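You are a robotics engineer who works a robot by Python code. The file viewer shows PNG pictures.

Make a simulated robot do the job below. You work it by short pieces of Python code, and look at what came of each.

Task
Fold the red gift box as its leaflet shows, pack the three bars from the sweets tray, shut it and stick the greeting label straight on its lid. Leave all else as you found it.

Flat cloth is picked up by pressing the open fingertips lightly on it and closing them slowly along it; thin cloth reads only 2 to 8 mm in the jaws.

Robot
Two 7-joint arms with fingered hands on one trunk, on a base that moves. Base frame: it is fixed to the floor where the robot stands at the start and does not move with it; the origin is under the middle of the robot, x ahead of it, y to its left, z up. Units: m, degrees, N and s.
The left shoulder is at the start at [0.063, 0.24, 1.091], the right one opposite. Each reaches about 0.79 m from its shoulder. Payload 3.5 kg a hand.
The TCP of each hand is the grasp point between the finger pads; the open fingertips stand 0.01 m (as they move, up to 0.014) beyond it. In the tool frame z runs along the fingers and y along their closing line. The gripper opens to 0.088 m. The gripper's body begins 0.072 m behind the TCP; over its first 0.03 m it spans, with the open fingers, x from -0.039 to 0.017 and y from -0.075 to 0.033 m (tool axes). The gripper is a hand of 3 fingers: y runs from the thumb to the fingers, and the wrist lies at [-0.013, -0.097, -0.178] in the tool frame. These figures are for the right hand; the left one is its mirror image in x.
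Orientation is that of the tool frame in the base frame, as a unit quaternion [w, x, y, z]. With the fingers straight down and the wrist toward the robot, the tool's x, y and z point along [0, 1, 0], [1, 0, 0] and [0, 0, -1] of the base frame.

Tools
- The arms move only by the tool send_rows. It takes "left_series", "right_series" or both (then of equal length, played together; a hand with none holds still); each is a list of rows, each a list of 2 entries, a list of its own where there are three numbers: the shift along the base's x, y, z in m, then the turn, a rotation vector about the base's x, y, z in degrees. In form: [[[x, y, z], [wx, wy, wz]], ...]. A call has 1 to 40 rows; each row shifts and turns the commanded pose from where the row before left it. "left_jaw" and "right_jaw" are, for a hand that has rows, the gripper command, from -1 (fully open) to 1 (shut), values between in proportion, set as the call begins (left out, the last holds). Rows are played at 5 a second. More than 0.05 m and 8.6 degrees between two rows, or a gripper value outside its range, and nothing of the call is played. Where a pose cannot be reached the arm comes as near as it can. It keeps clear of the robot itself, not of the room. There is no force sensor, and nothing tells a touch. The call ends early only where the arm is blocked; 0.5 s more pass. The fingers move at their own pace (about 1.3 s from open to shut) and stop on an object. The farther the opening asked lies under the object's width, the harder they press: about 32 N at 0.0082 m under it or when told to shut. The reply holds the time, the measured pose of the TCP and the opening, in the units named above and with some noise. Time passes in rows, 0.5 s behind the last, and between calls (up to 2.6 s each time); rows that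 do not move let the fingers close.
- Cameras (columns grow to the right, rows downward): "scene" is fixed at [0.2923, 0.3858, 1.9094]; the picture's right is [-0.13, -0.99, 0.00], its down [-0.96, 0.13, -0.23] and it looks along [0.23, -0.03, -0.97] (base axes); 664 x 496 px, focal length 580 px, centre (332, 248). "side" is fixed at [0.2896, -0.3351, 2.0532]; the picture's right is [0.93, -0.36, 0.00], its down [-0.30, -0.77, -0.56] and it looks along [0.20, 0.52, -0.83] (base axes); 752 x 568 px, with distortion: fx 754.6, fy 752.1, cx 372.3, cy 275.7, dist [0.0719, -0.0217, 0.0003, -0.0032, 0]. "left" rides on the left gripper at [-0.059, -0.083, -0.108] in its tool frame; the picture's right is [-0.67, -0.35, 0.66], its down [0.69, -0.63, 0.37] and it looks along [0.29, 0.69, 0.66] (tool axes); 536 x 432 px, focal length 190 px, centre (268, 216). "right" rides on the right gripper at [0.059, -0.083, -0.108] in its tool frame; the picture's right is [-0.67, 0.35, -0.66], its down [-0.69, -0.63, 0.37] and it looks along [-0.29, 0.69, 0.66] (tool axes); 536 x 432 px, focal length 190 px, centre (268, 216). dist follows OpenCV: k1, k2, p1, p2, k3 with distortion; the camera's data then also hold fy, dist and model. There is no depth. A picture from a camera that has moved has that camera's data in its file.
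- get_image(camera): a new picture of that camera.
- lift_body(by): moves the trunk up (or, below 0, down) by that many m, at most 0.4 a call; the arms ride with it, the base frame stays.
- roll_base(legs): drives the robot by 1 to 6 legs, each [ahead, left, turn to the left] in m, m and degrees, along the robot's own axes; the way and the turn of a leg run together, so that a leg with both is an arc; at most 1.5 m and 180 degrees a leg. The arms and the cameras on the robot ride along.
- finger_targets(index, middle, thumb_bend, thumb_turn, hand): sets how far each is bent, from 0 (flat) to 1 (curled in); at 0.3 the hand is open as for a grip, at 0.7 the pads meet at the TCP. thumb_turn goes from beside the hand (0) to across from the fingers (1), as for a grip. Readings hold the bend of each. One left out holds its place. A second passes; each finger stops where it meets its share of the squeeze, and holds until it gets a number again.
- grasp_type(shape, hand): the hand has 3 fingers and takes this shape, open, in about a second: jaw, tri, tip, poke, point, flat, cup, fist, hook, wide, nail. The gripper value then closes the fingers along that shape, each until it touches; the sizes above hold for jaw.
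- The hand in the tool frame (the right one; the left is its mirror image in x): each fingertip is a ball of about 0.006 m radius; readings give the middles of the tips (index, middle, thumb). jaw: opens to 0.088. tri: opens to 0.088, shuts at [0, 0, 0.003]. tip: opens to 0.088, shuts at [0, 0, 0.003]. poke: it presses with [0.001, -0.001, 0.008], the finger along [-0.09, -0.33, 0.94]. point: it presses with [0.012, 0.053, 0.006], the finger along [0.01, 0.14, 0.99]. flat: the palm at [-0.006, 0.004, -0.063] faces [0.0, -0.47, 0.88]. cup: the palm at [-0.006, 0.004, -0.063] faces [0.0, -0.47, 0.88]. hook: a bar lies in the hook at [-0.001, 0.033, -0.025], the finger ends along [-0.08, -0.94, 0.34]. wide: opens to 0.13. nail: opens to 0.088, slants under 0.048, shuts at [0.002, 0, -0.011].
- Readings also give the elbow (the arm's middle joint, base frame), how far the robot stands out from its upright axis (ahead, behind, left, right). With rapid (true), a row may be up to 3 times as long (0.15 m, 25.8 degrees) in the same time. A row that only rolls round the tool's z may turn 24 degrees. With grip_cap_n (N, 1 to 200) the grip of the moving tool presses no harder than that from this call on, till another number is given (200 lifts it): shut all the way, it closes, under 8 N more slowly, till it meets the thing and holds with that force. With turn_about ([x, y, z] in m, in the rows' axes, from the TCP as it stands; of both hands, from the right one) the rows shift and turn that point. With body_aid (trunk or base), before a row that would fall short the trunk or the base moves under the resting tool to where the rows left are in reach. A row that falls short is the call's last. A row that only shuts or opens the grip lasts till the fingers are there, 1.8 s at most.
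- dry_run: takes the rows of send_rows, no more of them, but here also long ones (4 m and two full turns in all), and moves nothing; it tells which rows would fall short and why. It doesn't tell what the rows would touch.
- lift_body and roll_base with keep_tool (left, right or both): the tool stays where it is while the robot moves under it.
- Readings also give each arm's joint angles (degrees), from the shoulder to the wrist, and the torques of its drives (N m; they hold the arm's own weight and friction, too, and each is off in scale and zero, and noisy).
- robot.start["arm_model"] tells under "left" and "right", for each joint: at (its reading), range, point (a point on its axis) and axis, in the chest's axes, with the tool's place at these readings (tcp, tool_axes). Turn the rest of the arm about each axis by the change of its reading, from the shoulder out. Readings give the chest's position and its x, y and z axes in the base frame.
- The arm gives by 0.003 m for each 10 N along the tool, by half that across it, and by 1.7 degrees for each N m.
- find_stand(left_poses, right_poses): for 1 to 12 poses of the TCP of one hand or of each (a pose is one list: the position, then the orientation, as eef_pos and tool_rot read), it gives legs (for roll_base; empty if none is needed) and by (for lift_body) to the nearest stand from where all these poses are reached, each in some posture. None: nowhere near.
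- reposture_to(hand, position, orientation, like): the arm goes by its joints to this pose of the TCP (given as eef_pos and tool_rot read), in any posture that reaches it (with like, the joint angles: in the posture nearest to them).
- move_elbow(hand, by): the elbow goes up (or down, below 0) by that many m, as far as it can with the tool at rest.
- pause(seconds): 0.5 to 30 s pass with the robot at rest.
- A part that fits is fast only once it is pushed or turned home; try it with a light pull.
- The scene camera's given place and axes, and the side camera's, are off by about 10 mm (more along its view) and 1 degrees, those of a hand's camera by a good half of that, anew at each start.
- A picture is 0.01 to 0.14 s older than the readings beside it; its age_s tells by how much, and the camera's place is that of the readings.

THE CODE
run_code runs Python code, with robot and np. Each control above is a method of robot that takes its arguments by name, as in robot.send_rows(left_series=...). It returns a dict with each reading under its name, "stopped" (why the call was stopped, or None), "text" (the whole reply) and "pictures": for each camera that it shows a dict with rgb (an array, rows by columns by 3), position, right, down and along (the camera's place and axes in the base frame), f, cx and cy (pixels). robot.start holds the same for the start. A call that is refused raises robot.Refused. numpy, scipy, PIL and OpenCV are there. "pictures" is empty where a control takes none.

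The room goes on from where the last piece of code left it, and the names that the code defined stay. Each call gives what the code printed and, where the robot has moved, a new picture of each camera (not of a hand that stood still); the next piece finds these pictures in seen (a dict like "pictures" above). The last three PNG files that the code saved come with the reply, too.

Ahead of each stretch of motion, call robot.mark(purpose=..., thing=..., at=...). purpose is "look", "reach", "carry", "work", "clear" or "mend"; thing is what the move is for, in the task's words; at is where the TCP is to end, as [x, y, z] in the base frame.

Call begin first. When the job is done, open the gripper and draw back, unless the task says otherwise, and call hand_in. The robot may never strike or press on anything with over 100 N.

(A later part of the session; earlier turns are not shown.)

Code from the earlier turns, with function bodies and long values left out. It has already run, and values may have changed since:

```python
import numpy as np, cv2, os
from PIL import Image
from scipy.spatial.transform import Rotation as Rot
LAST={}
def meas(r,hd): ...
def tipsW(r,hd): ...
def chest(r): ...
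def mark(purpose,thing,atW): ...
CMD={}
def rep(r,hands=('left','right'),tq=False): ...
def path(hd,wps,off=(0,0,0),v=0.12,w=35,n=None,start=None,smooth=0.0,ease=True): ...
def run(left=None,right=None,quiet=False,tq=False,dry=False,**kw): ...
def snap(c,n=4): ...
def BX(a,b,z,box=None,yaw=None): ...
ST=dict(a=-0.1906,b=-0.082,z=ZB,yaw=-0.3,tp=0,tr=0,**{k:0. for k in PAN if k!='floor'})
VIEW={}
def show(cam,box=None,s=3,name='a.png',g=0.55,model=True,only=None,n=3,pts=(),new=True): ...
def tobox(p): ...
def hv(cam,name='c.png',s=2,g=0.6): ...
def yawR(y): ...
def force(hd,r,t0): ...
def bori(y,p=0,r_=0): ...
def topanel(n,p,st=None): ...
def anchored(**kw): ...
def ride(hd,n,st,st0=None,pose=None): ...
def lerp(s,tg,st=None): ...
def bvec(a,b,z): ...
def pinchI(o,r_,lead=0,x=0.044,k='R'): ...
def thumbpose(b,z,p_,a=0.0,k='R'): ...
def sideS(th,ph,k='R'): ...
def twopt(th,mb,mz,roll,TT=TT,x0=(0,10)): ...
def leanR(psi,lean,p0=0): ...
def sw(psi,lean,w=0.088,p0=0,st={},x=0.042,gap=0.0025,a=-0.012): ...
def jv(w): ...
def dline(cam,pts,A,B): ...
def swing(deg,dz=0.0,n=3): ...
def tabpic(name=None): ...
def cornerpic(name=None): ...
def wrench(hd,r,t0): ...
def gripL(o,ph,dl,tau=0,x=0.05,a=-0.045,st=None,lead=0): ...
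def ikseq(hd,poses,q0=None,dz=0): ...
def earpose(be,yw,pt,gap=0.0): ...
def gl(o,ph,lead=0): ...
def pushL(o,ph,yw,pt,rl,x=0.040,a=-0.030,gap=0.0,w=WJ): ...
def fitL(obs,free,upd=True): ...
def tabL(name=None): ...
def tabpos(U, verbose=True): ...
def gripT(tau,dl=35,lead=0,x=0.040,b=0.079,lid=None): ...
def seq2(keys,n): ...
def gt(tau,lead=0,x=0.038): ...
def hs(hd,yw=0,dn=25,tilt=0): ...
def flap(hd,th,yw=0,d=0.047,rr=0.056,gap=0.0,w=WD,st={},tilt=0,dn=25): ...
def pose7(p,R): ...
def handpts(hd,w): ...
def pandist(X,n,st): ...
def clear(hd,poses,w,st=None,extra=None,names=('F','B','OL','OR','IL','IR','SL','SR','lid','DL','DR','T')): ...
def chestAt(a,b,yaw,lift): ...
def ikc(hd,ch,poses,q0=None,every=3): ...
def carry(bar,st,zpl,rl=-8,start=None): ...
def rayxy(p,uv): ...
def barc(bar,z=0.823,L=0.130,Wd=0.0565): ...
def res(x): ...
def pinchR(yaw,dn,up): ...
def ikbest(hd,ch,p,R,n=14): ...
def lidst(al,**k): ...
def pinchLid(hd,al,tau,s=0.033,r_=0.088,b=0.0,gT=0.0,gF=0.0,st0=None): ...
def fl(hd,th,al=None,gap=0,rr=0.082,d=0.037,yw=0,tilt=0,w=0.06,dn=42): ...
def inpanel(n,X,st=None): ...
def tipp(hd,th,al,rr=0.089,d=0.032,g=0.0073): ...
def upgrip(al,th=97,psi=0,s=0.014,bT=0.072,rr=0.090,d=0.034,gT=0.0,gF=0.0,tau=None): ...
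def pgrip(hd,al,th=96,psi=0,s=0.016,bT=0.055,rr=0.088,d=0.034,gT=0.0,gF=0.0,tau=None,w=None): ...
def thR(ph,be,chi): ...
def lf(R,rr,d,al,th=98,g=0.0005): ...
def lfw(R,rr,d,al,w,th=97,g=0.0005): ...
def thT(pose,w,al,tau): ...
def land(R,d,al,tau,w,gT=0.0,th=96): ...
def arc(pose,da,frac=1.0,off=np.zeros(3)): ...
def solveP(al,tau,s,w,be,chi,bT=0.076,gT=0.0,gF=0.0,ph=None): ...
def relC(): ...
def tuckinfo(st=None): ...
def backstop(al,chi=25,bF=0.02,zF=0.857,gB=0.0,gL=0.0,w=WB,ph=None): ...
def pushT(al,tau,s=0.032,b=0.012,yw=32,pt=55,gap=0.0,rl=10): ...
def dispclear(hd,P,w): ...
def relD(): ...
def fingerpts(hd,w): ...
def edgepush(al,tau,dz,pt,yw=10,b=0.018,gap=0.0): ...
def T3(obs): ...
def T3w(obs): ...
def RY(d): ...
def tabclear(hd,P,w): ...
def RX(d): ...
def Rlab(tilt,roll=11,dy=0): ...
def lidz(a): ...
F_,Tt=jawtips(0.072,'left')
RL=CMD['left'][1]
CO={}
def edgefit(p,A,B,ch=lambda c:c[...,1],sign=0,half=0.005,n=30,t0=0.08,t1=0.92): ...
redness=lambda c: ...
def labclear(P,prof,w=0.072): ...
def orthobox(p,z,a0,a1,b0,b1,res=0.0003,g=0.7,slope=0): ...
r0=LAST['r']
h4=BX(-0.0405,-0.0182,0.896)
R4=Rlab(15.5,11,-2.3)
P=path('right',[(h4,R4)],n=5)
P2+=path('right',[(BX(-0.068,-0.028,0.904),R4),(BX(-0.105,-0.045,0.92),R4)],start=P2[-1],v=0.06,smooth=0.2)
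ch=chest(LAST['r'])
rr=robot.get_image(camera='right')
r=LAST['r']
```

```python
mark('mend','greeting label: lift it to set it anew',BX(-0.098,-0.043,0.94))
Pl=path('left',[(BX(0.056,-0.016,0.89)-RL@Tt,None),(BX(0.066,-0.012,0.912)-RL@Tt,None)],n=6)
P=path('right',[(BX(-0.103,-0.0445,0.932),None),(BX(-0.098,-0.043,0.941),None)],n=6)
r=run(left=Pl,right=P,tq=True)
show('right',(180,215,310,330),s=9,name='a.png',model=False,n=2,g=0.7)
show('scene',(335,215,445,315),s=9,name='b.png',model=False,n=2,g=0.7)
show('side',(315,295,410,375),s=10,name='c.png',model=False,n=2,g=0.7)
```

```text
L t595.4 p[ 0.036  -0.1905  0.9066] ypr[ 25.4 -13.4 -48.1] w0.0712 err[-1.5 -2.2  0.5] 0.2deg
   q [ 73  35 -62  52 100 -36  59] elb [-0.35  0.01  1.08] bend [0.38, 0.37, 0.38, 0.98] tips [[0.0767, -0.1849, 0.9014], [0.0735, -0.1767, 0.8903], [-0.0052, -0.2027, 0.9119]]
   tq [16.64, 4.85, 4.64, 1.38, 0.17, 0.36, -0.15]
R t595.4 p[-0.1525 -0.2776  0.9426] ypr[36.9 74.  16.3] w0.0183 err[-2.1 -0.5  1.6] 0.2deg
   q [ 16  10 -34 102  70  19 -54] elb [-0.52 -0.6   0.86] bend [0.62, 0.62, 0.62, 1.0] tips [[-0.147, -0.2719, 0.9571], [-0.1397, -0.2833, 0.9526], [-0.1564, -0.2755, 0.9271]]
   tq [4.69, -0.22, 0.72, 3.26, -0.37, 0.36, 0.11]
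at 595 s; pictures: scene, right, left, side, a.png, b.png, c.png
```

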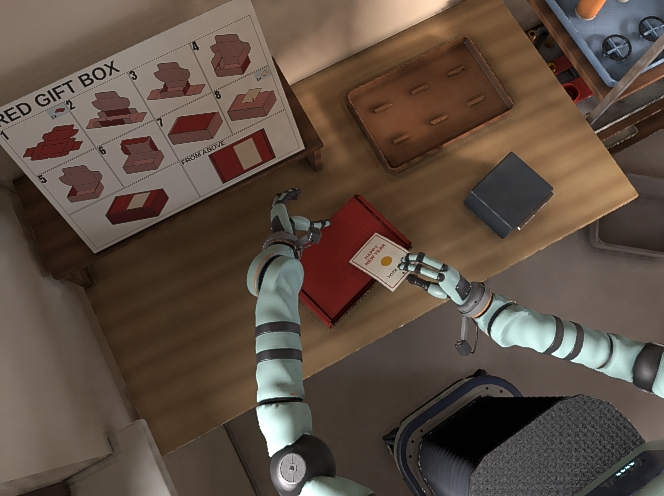

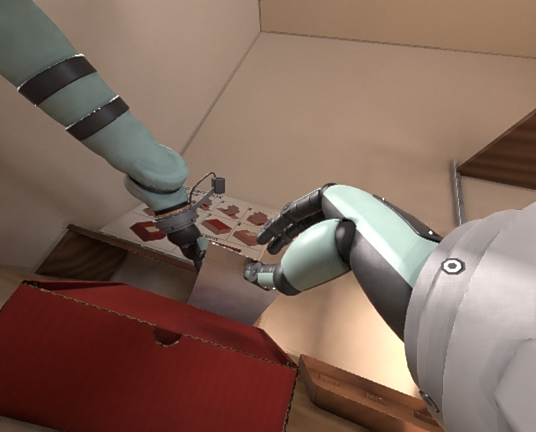

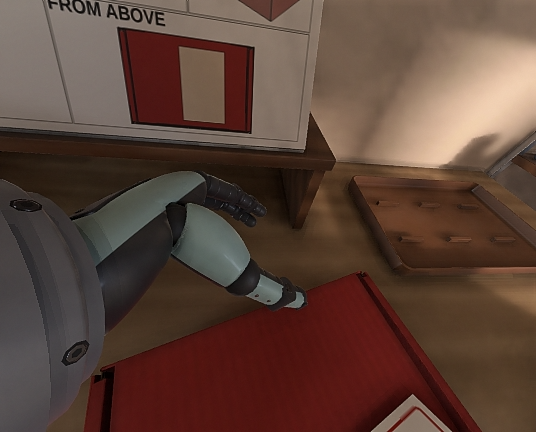

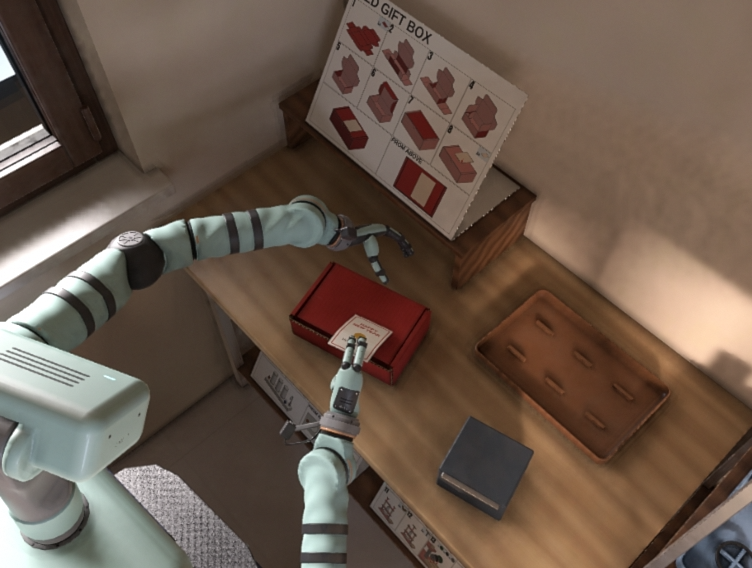

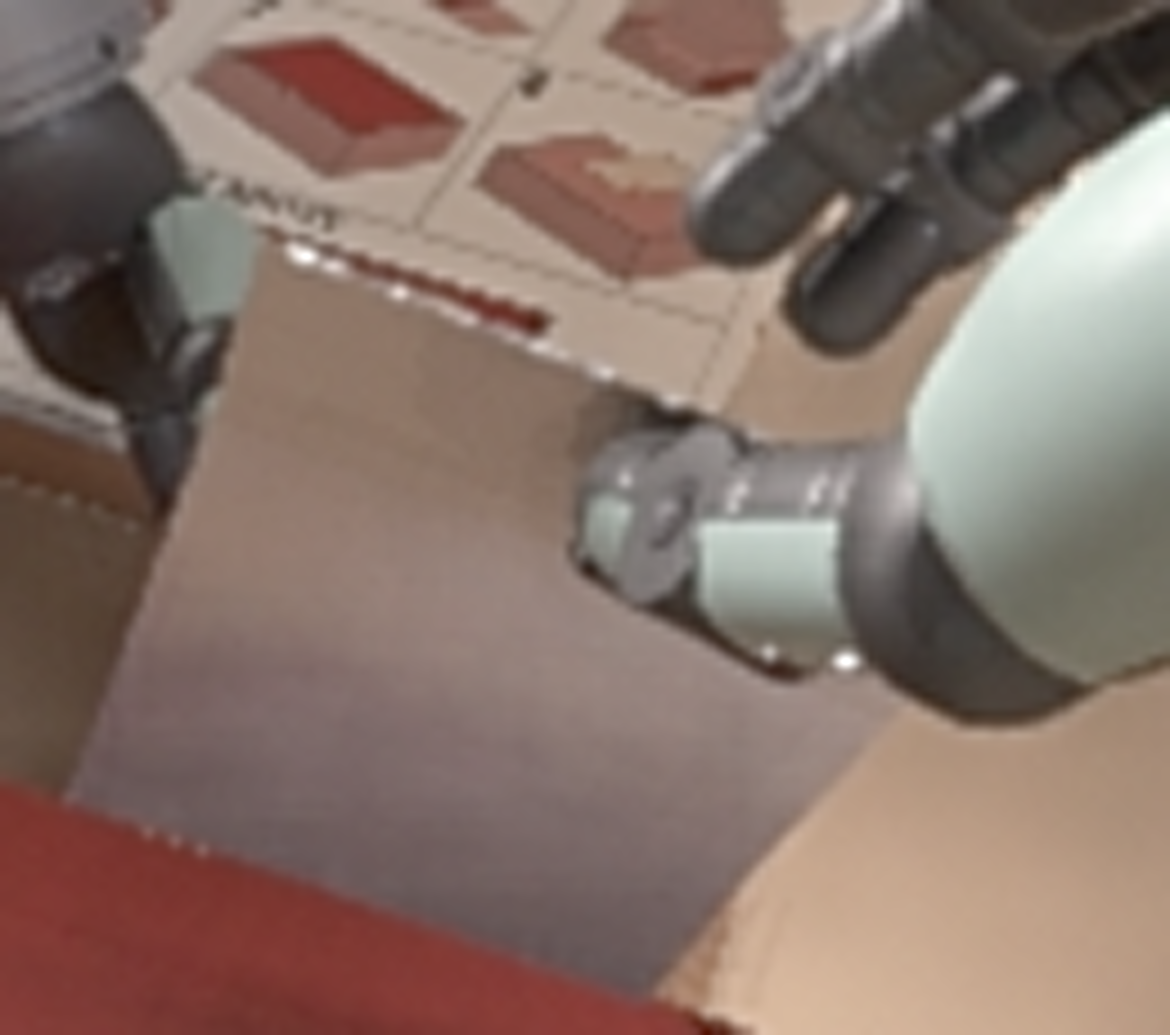

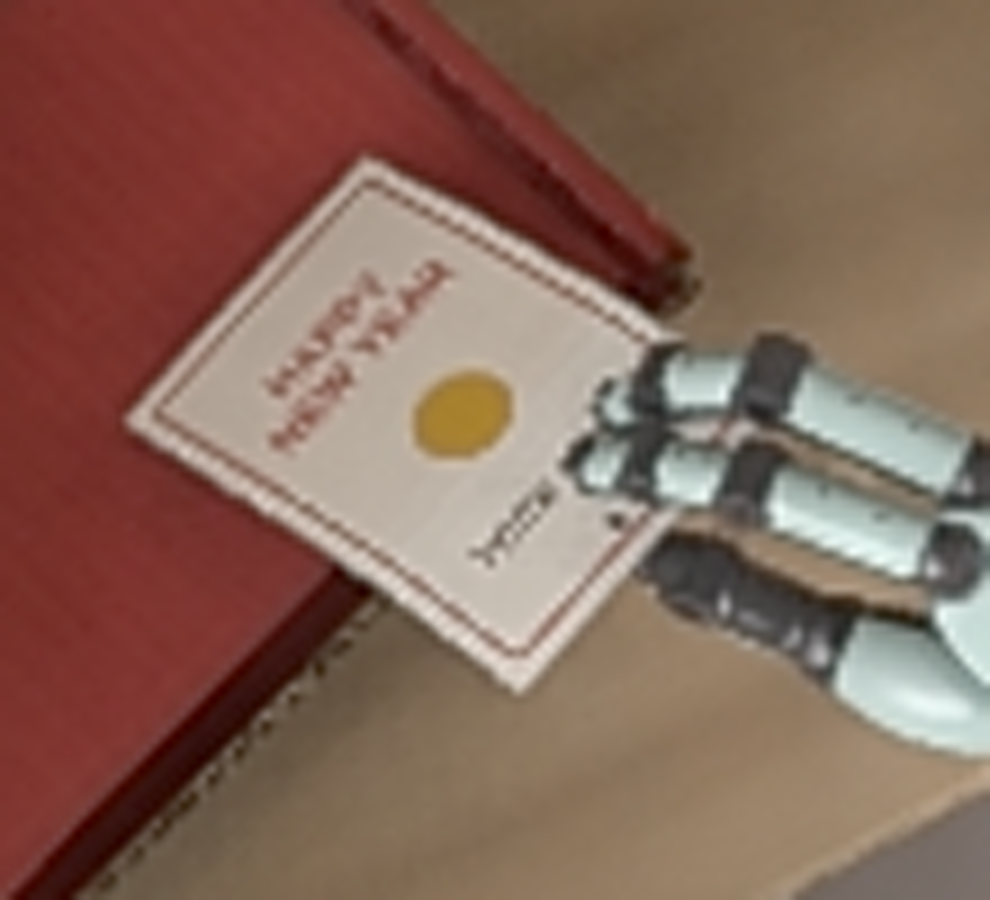

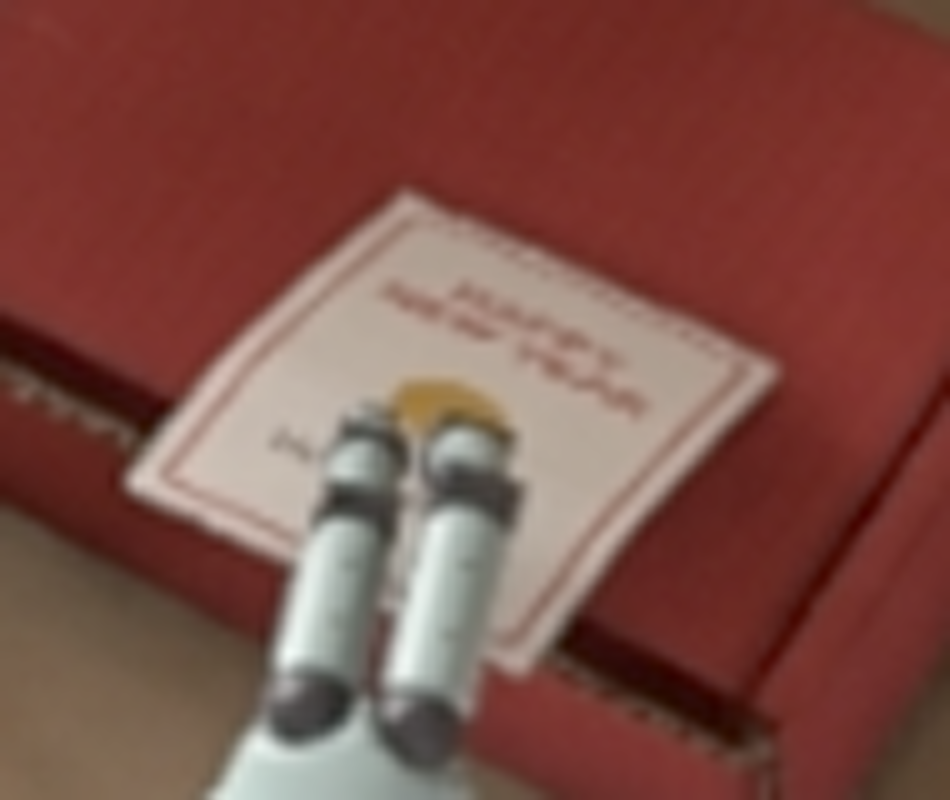

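```python
for k,ob in [('TL',[('scene',(122,419)),('side',(405,184))]),('TR',[('scene',(365,152)),('side',(783,368))]),('BL',[('scene',(520,697)),('side',(121,487))]),('dot',[('scene',(464,414)),('side',(450,413))])]:
    X,e=T3w(ob); CO[k]=X; print(k,np.round(tobox(X),4),e)
r=LAST['r']
print('R tips',[np.round(tobox(t),4) for t in tipsW(r,'right')], np.round(tobox(meas(r,'right')[0]),4))
for c in ('scene','side'):
    p=VIEW[c][0]
    print(c,' label far',edgefit(p,tobox(CO['TR']),tobox(CO['TL']),sign=1,half=0.004))
rfreeL=r; rfreeR=r
```

```text
TL [-0.0099  0.0035  0.8826] [array([-0., -0.]), array([-0.,  0.])]
TR [-0.0059 -0.074   0.8778] [array([0. , 0.2]), array([ 0.2, -0.1])]
BL [-0.1106 -0.0023  0.9322] [array([0. , 0.1]), array([ 0.1, -0.1])]
dot [-0.063  -0.0388  0.9174] [array([0. , 0.2]), array([ 0.2, -0.1])]
R tips [array([-0.0932, -0.0389,  0.9571]), array([-0.0896, -0.052 ,  0.9526]), array([-0.1033, -0.0396,  0.9271])] [-0.1001 -0.0428  0.9426]
scene  label far (array([-0.0062, -0.0741]), array([-0.0102,  0.0035]), np.float64(2.98), 30, np.float64(0.16))
side  label far (array([-0.0057, -0.074 ]), array([-0.0111,  0.0035]), np.float64(4.02), 27, np.float64(0.19))
at 595 s; pictures: none, as the robot has not moved
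```

```python
Yb=yawR(ST['yaw'])
def hax(yaw,roll): return Yb@yawR(yaw)@np.array([0,np.cos(np.radians(roll)),np.sin(np.radians(roll))])
h_now=hax(3.0,2.5); h_to=hax(-0.5,0)
ax=np.cross(h_now,h_to); dR=Rot.from_rotvec(ax/np.linalg.norm(ax)*np.arcsin(np.linalg.norm(ax))).as_matrix()
pc,Rc=CMD['right']; NE=CO['BL']-0.0387*h_now; offN=Rc.T@(NE-pc); print('near edge in tool',np.round(offN,4))
R5=dR@Rc
bT=-0.0195
P=path('right',[(BX(-0.034,bT,0.934),R5),(BX(-0.0345,bT,0.924),None)],off=offN,v=0.07,ease=True,smooth=0.1)
for z in np.linspace(0.924,0.893,7)[1:]:
    # keep the far edge in place
    a=0.066-np.sqrt(np.interp(z,[0.893,0.924],[0.1148,0.1135])**2-(z-0.8715)**2)
    P.append((BX(a,bT,z)-R5@offN,R5))
print(len(P),np.round(tobox(P[-1][0]+R5@offN),4),tabclear('right',P,0.018)); clear('right',P,0.018)
ch=chest(LAST['r']); ikc('right',ch,P,every=6)
Pl=[CMD['left']]*(len(P)-5)+path('left',[(BX(0.049,-0.018,0.896)-RL@Tt,None)],n=5)
mark('mend','greeting label: set it on the lid again',P[-1][0])
r=run(left=Pl,right=P,tq=True); rfreeL=r
sl=np.tan(np.radians(3.8))
pl_=snap('left',2); psd=snap('side',2); psc=snap('scene',2)
Image.fromarray(orthobox(pl_,0.8715,-0.02,0.1,-0.13,0.13,0.00025,slope=sl)).save('a.png')
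Image.fromarray(orthobox(psd,0.8715,-0.09,0.1,-0.13,0.13,0.00025,slope=sl)).save('b.png')
Image.fromarray(orthobox(psc,0.8715,-0.09,0.1,-0.13,0.13,0.00025,slope=sl)).save('c.png')
```

```text
near edge in tool [ 0.0025 -0.0137 -0.0057]
14 [-0.0468 -0.0195  0.893 ] [ 0.02 13.   17.  ]
right {'F': '14@13/12', 'lid': '17@13/10', 'T': '20@13/11'}
   0 [ 18  10 -35  99  69  21 -53] e0.0000 m 32 elb [-0.5  -0.59  0.86] wr [-0.3  -0.39  0.9 ]
   6 [ 30   4 -33  84  66  25 -53] e0.0000 m 26 elb [-0.45 -0.55  0.88] wr [-0.25 -0.35  0.9 ]
   12 [ 30   7 -39  80  60  33 -47] e0.0001 m 29 elb [-0.45 -0.56  0.88] wr [-0.26 -0.35  0.87]
   13 [ 30   7 -40  79  59  34 -46] e0.0001 m 29 elb [-0.45 -0.57  0.88] wr [-0.26 -0.35  0.86]
L t598.7 p[ 0.0223 -0.2016  0.8911] ypr[ 25.4 -13.4 -48.1] w0.0712 err[-0.7 -2.6  1. ] 0.2deg
   q [ 71  37 -64  58  94 -33  66] elb [-0.36  0.02  1.08] bend [0.38, 0.37, 0.38, 0.98] tips [[0.0629, -0.196, 0.8859], [0.0597, -0.1878, 0.8748], [-0.019, -0.2137, 0.8964]]
   tq [15.78, 4.96, 4.85, 1.13, 0.12, 0.29, -0.19]
R t598.7 p[-0.0984 -0.2415  0.9049] ypr[33.4 73.4 13.6] w0.0180 err[-0.9 -2.5  1.3] 0.3deg
   q [ 29   7 -39  81  59  32 -46] elb [-0.46 -0.57  0.88] bend [0.62, 0.62, 0.62, 1.0] tips [[-0.0928, -0.2355, 0.9192], [-0.0862, -0.2475, 0.9154], [-0.1022, -0.2384, 0.8908]]
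   tq [6.1, -1.0, 1.48, 3.3, -0.3, 0.32, 0.02]
at 599 s; pictures: scene, right, left, side, a.png, b.png, c.png
```

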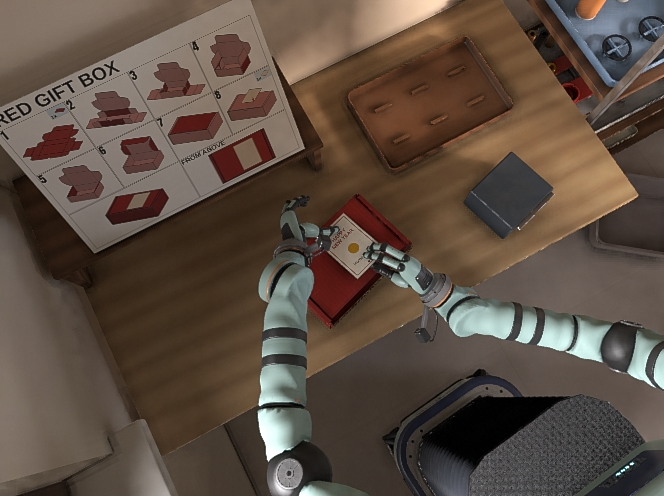

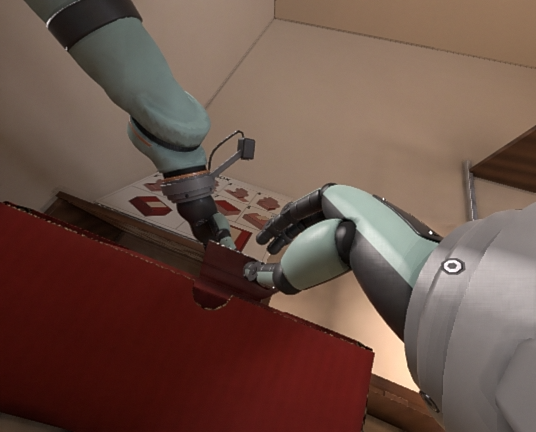

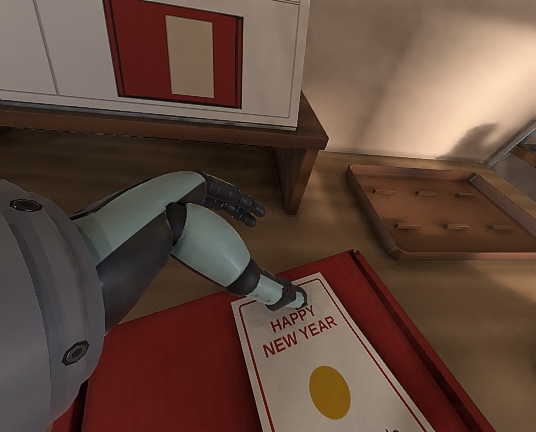

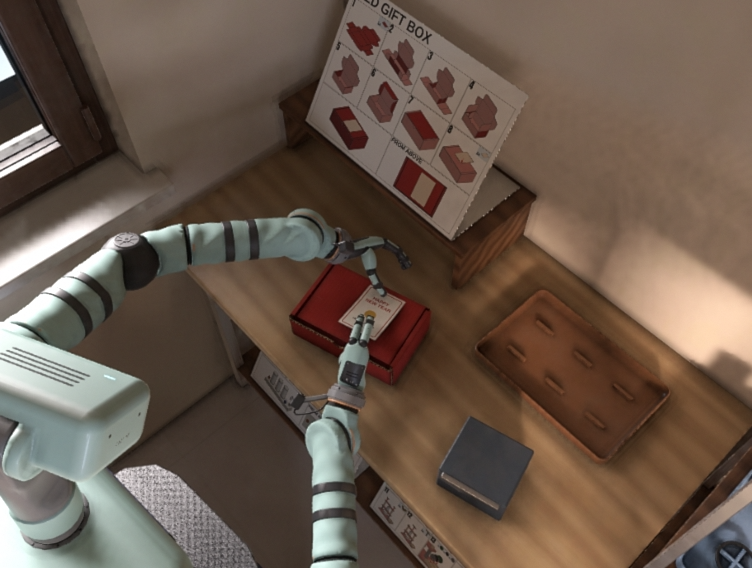

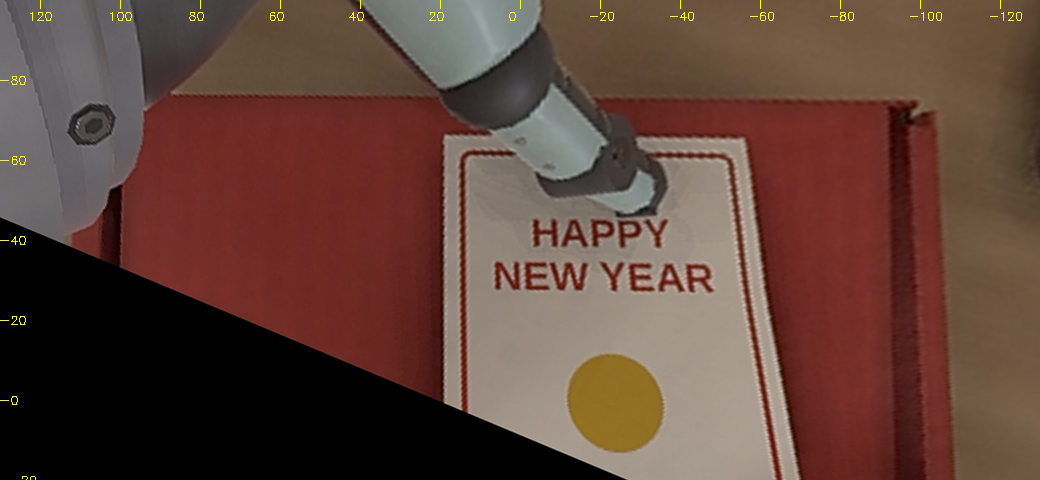

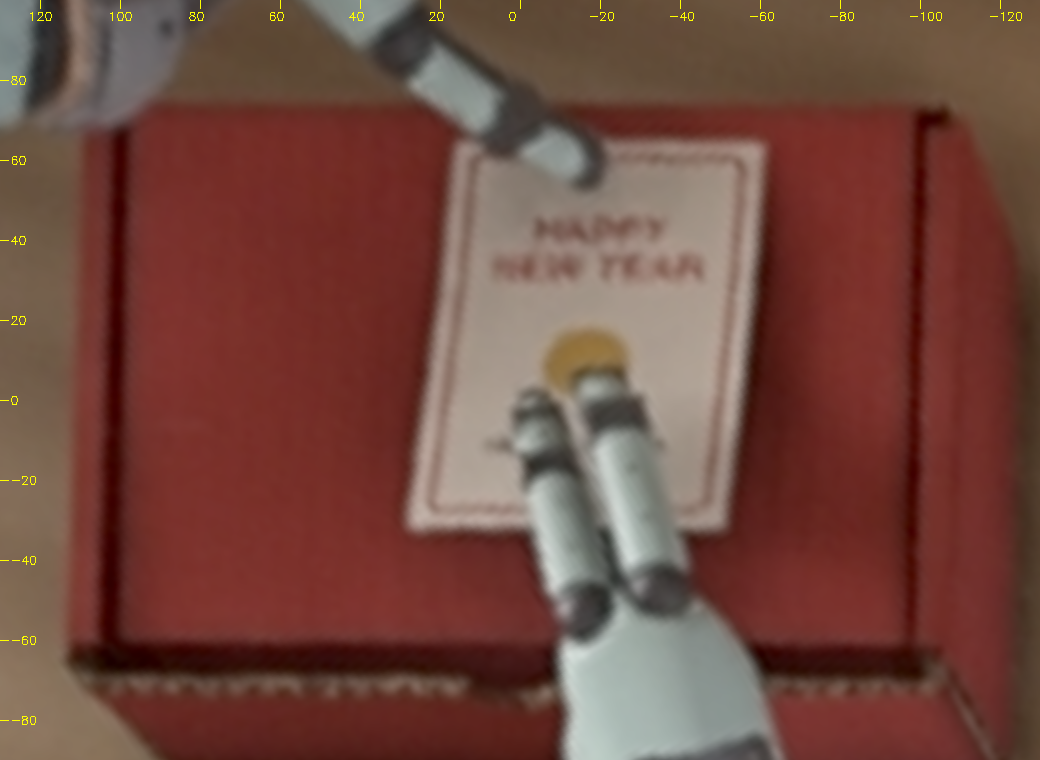

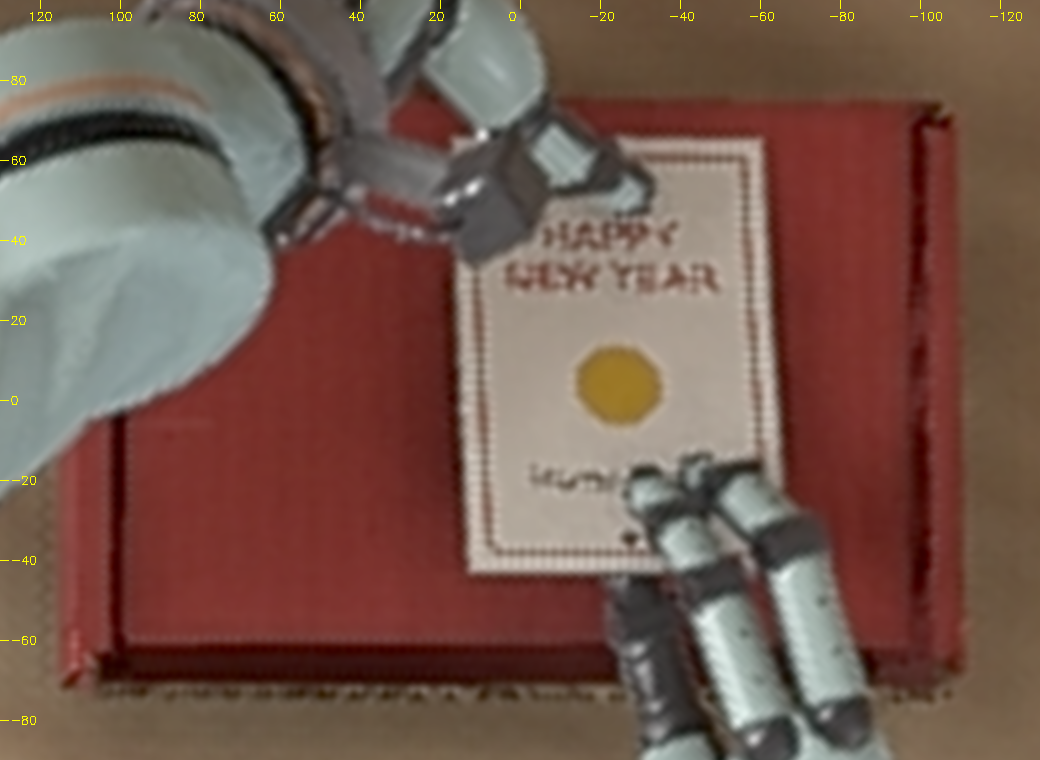

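```python
P=path('right',[(BX(-0.0478,-0.0167,0.891)-R5@offN,R5)],n=3)
pin=BX(0.049,-0.017,0.870)-RL@Tt
Pl=[CMD['left']]*2+path('left',[(pin+[0,0,0.010],None)],n=3)
Pl+=path('left',[(pin,None)],n=5,start=Pl[-1],ease=False)+[(pin,RL)]*2
mark('work','greeting label: press its far third on the lid',pin)
r=run(left=Pl,right=P,tq=True)
print('thumb',np.round(tobox(tipsW(r,'left')[2]),4), r['left_fingertips'][2], force('left',r,np.array(rfreeL['left_joint torques'])))
pl_=snap('left',1); psd=snap('side',1); psc=snap('scene',1)
show('left',(170,200,536,432),s=3,name='a.png',model=False,n=1,g=0.7)
Image.fromarray(orthobox(psd,0.8715,-0.09,0.1,-0.13,0.13,0.00025,slope=sl)).save('b.png')
Image.fromarray(orthobox(psc,0.8715,-0.09,0.1,-0.13,0.13,0.00025,slope=sl)).save('c.png')
```

```text
L t601.6 p[ 0.0217 -0.2004  0.8679] ypr[ 26.  -14.5 -48.3] w0.0702 err[-1.  -2.3  3.8] 0.7deg
   q [ 69  34 -63  53  96 -32  60] elb [-0.36  0.01  1.06] bend [0.38, 0.37, 0.39, 0.97] tips [[0.0623, -0.1949, 0.8622], [0.059, -0.1868, 0.8511], [-0.0196, -0.2151, 0.8761]]
   tq [11.99, 4.06, 1.22, 0.34, -0.63, -0.62, -0.53]
R t601.6 p[-0.1017 -0.2367  0.9013] ypr[33.3 73.5 13.6] w0.0168 err[-2.4 -0.  -0.3] 0.4deg
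   q [ 29   7 -39  80  58  33 -46] elb [-0.46 -0.57  0.88] bend [0.62, 0.62, 0.63, 1.0] tips [[-0.0962, -0.2306, 0.9157], [-0.0896, -0.2427, 0.9118], [-0.1047, -0.2339, 0.8868]]
   tq [6.24, -0.41, 1.23, 3.03, -0.42, 0.48, 0.07]
thumb [ 0.0452 -0.0215  0.8761] [-0.0028, -0.0444, 0.002] [ 0.9 -0.7 -7.6]
at 602 s; pictures: scene, right, left, side, a.png, b.png, c.png
```

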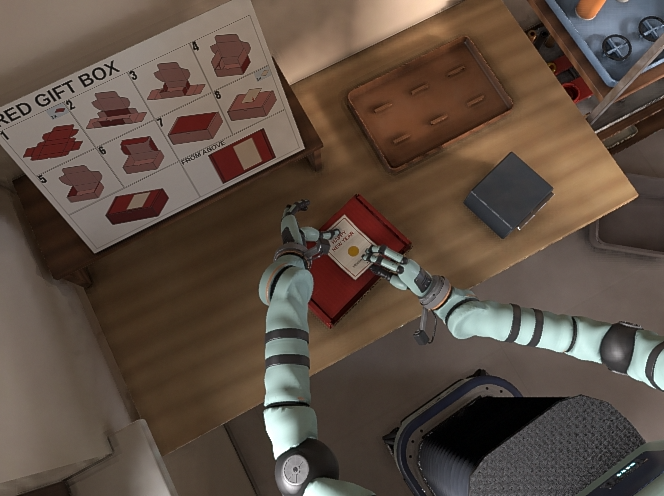

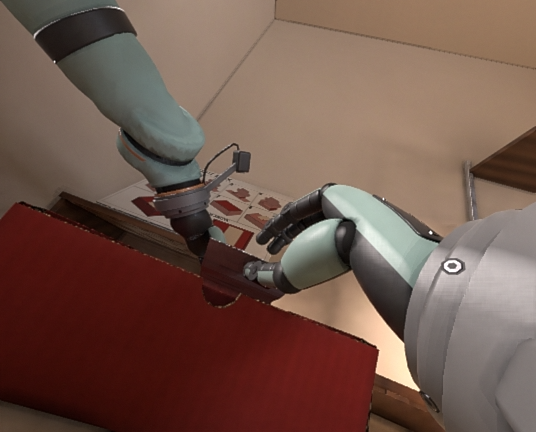

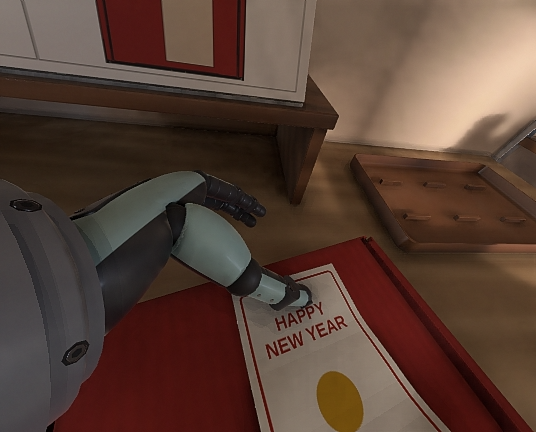

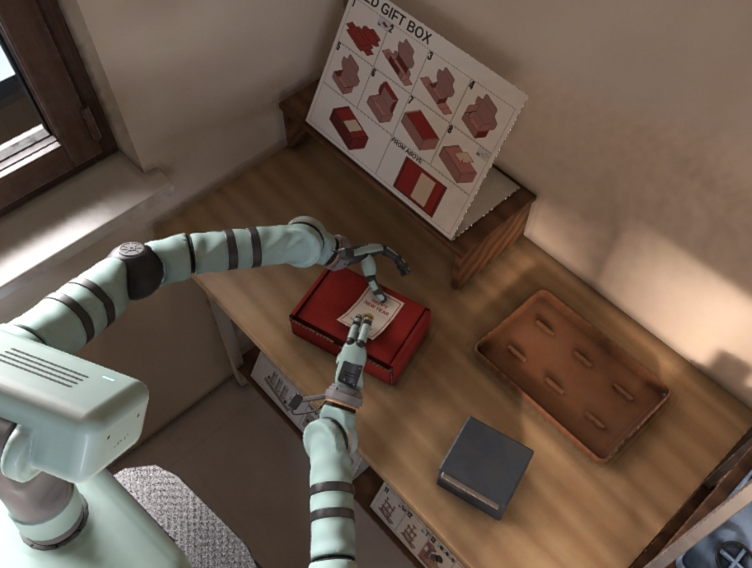

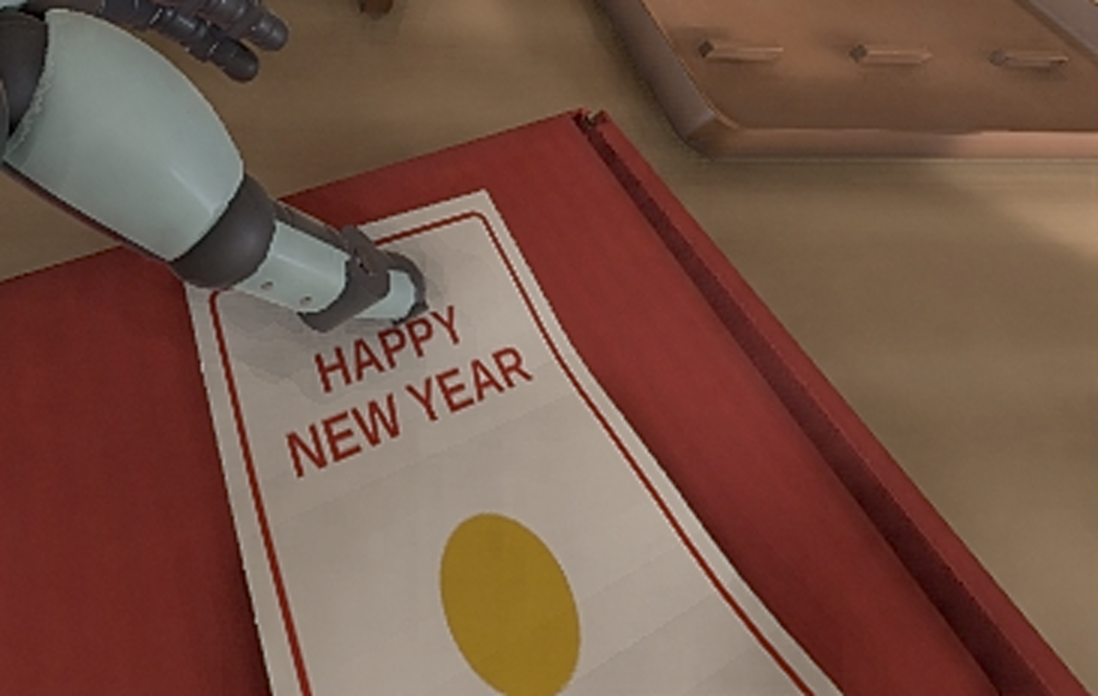

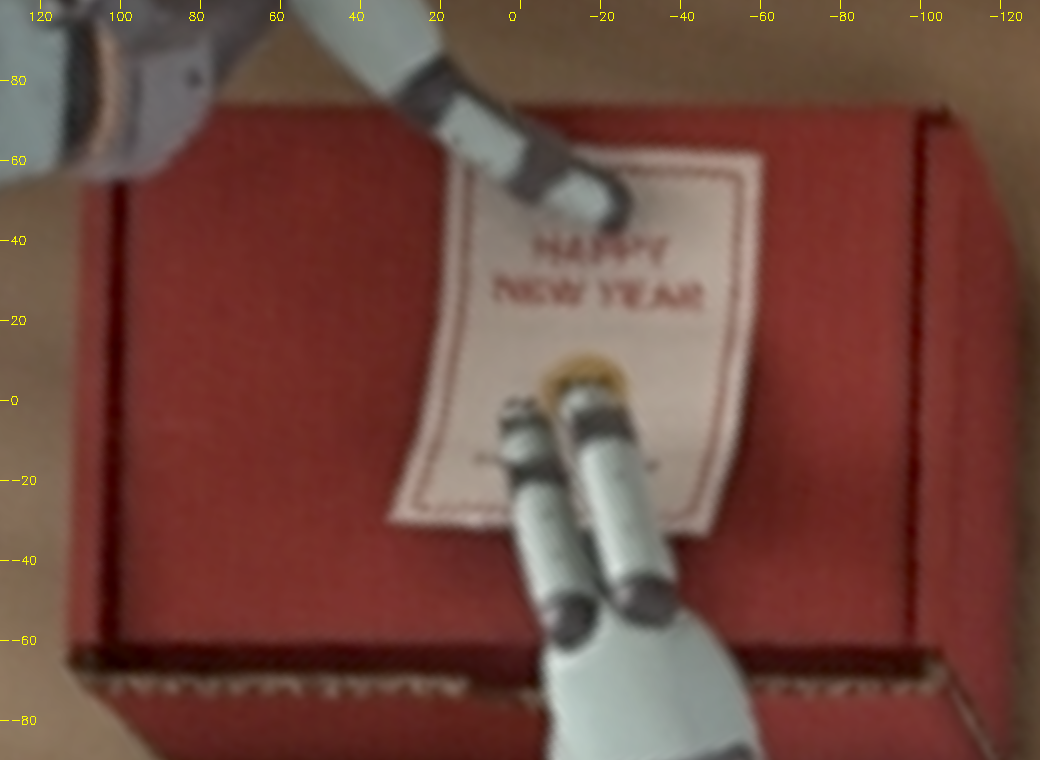

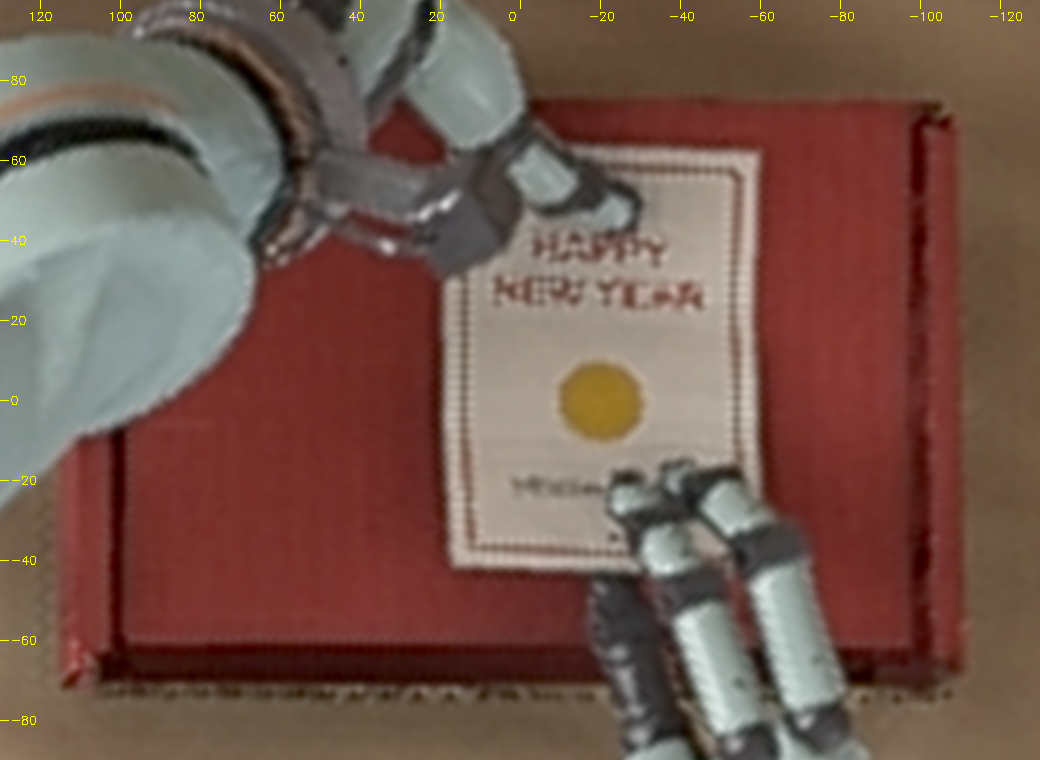

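```python
show('right',(180,215,310,330),s=9,name=None,model=False,n=1,g=0.6); imA=show('right',(180,215,310,330),s=4,name=None,model=False,n=1,g=0.55)
rpin=r
P=path('right',[(BX(-0.048,-0.0192,0.891)-R5@offN,R5)],n=2)
P+=path('right',[(BX(-0.056,-0.0195,0.889)-R5@offN,R5)],n=5,start=P[-1],ease=False)
clear('right',P,0.018); print(tabclear('right',P,0.018))
mark('clear','greeting label: peel the thumb off it',P[-1][0])
r=run(right=P,tq=True); rep(r,['left'],True)
print('thumb',np.round(tobox(tipsW(r,'left')[2]),4), force('left',r,np.array(rfreeL['left_joint torques'])), 'R',force('right',r,np.array(rfreeL['right_joint torques'])))
psd=snap('side',1); psc=snap('scene',1)
imB=show('right',(180,215,310,330),s=4,name=None,model=False,n=1,g=0.55); Image.fromarray(np.hstack([imA,imB])).save('a.png')
Image.fromarray(orthobox(psd,0.8715,-0.09,0.1,-0.13,0.13,0.00025,slope=sl)).save('b.png')
Image.fromarray(orthobox(psc,0.8715,-0.09,0.1,-0.13,0.13,0.00025,slope=sl)).save('c.png')
```

```text
right {'F': '10@6/12', 'lid': '13@6/10', 'T': '15@6/11'}
[ 0.019  1.    17.   ]
R t603.5 p[-0.1065 -0.2412  0.899 ] ypr[33.3 73.4 13.6] w0.0178 err[-0.1  0.5 -0.6] 0.4deg
   q [ 28   8 -40  82  59  34 -47] elb [-0.46 -0.57  0.88] bend [0.62, 0.62, 0.62, 1.0] tips [[-0.1009, -0.2351, 0.9134], [-0.0943, -0.2472, 0.9095], [-0.1094, -0.2403, 0.8827]]
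   tq [5.48, -0.16, 1.64, 3.83, -0.43, 0.5, 0.06]
L t603.5 p[ 0.0224 -0.2014  0.87  ] ypr[ 26.5 -14.8 -48.2] w0.0713 err[-0.3 -3.3  5.9] 1.0deg
   q [ 69  34 -63  53  96 -32  60] elb [-0.36  0.01  1.06] bend [0.38, 0.37, 0.38, 0.98] tips [[0.063, -0.1957, 0.8642], [0.0596, -0.1876, 0.8531], [-0.0192, -0.2152, 0.8771]]
   tq [9.45, 5.54, -0.1, -1.01, -1.06, -1.22, -0.84]
thumb [ 0.0455 -0.0217  0.8771] [ -0.    2.2 -10.5] R [-3.5 -3.6  0.9]
at 603 s; pictures: scene, right, side, a.png, b.png, c.png
```

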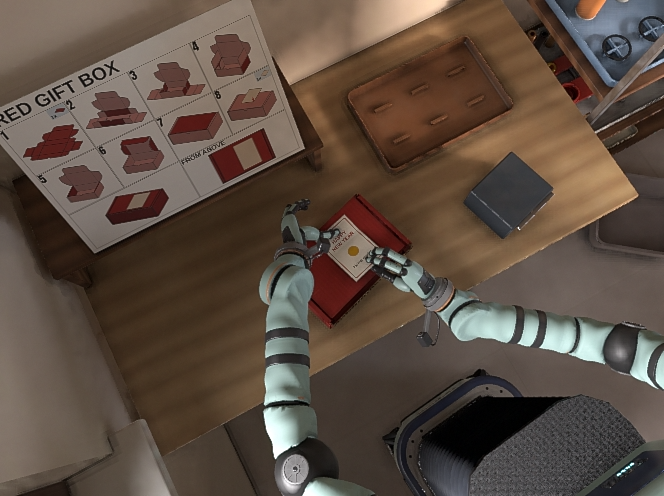

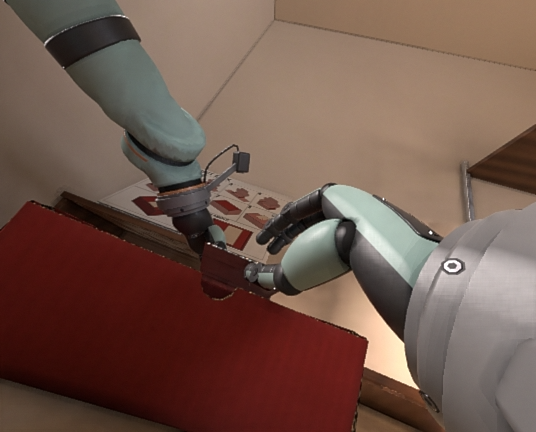

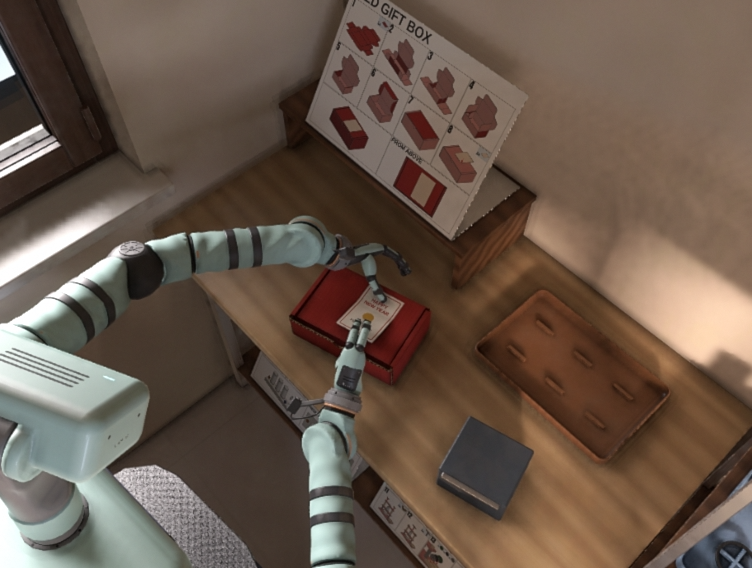

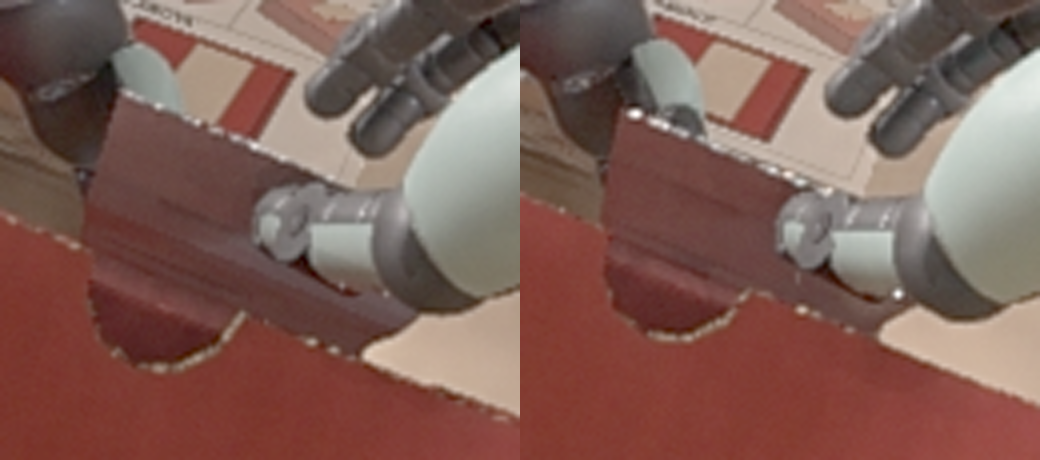

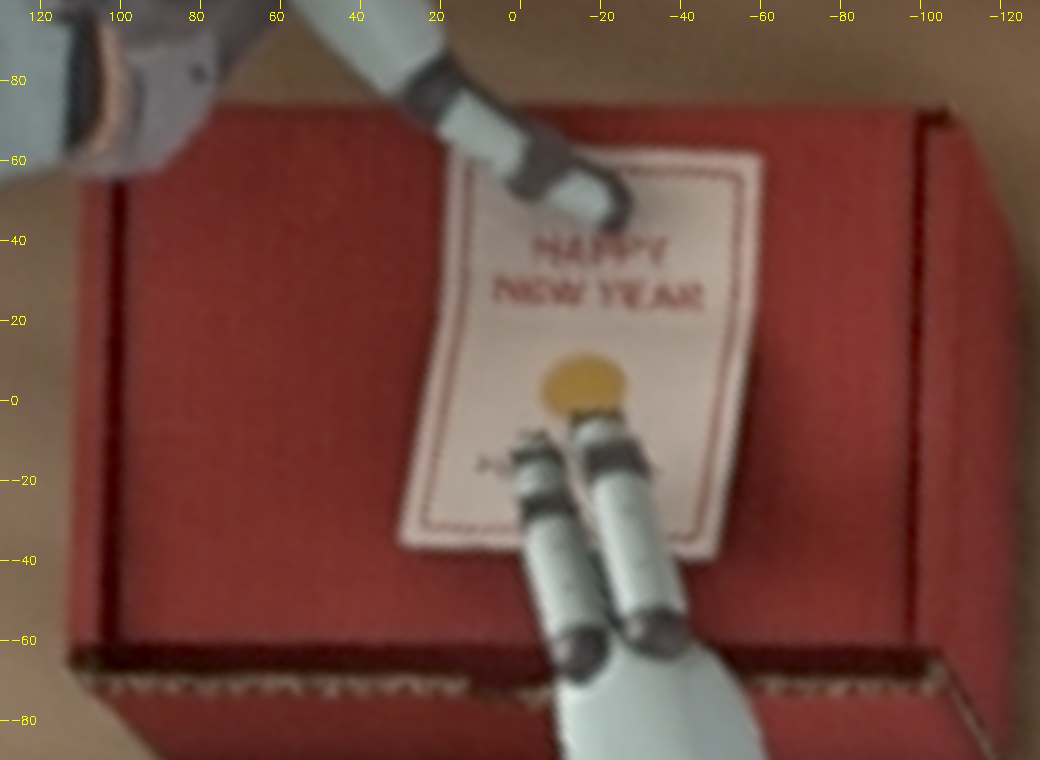

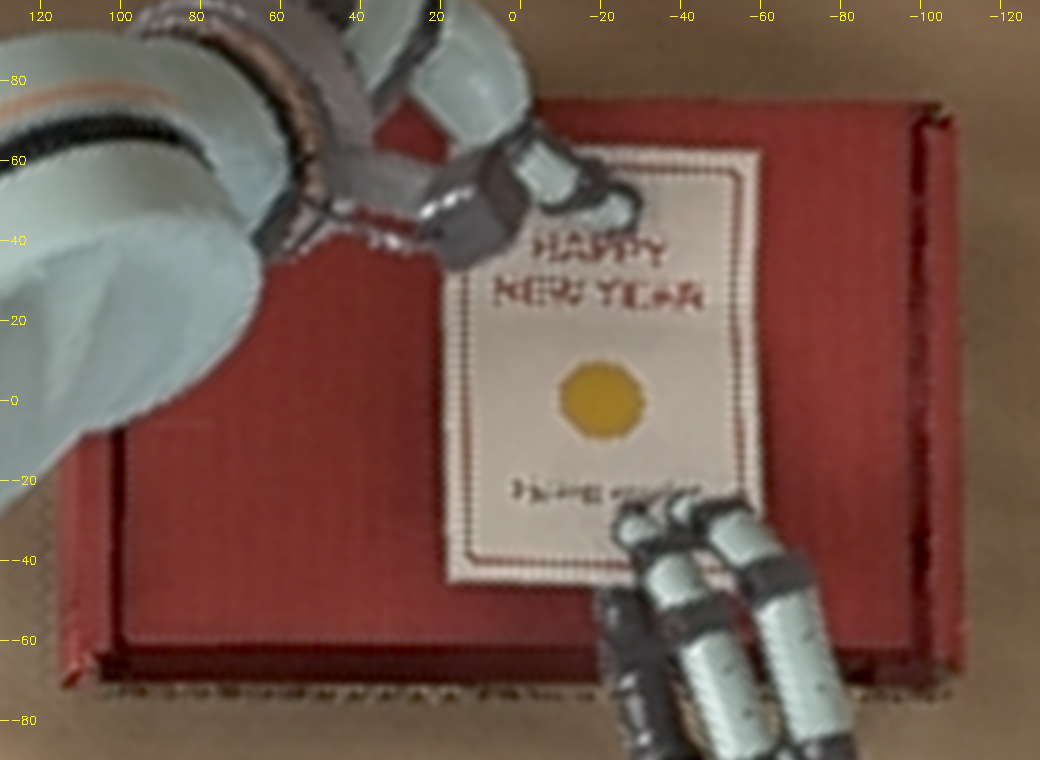

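```python
P=path('right',[(BX(-0.066,-0.021,0.890)-R5@offN,R5),(BX(-0.076,-0.024,0.894)-R5@offN,R5)],n=7,ease=False)
clear('right',P,0.018); print(tabclear('right',P,0.018))
r=run(right=P,tq=True); rep(r,['left'],True)
print('thumb',np.round(tobox(tipsW(r,'left')[2]),4), force('left',r,np.array(rfreeL['left_joint torques'])))
psd=snap('side',1); psc=snap('scene',1)
show('left',(170,200,536,432),s=3,name='a.png',model=False,n=1,g=0.7)
Image.fromarray(orthobox(psd,0.8715,-0.09,0.1,-0.13,0.13,0.00025,slope=sl)).save('b.png')
Image.fromarray(orthobox(psc,0.8715,-0.09,0.1,-0.13,0.13,0.00025,slope=sl)).save('c.png')
```

```text
right {'F': '9@2/11', 'lid': '14@0/10', 'T': '16@0/11'}
[ 0.024  0.    17.   ]
R t606.1 p[-0.1256 -0.2528  0.9032] ypr[33.3 73.5 13.6] w0.0195 err[-1.4 -1.1 -1.4] 0.4deg
   q [ 24   8 -39  87  60  31 -50] elb [-0.48 -0.58  0.87] bend [0.62, 0.62, 0.6, 1.0] tips [[-0.12, -0.2468, 0.9176], [-0.1134, -0.2589, 0.9137], [-0.1301, -0.2508, 0.8886]]
   tq [5.4, -0.56, 1.31, 3.35, -0.35, 0.32, 0.03]
L t606.1 p[ 0.0217 -0.1999  0.8712] ypr[ 26.6 -15.1 -48.4] w0.0705 err[-1.  -1.8  7.1] 1.1deg
   q [ 69  34 -63  53  97 -33  60] elb [-0.36  0.01  1.06] bend [0.38, 0.37, 0.39, 0.99] tips [[0.0622, -0.1943, 0.8653], [0.0589, -0.1863, 0.8542], [-0.0194, -0.2117, 0.8765]]
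   tq [8.85, 4.62, -0.18, -0.19, -0.97, -1.05, -0.83]
thumb [ 0.0464 -0.0184  0.8765] [ -1.9   1.2 -10.6]
at 606 s; pictures: scene, right, side, a.png, b.png, c.png
```

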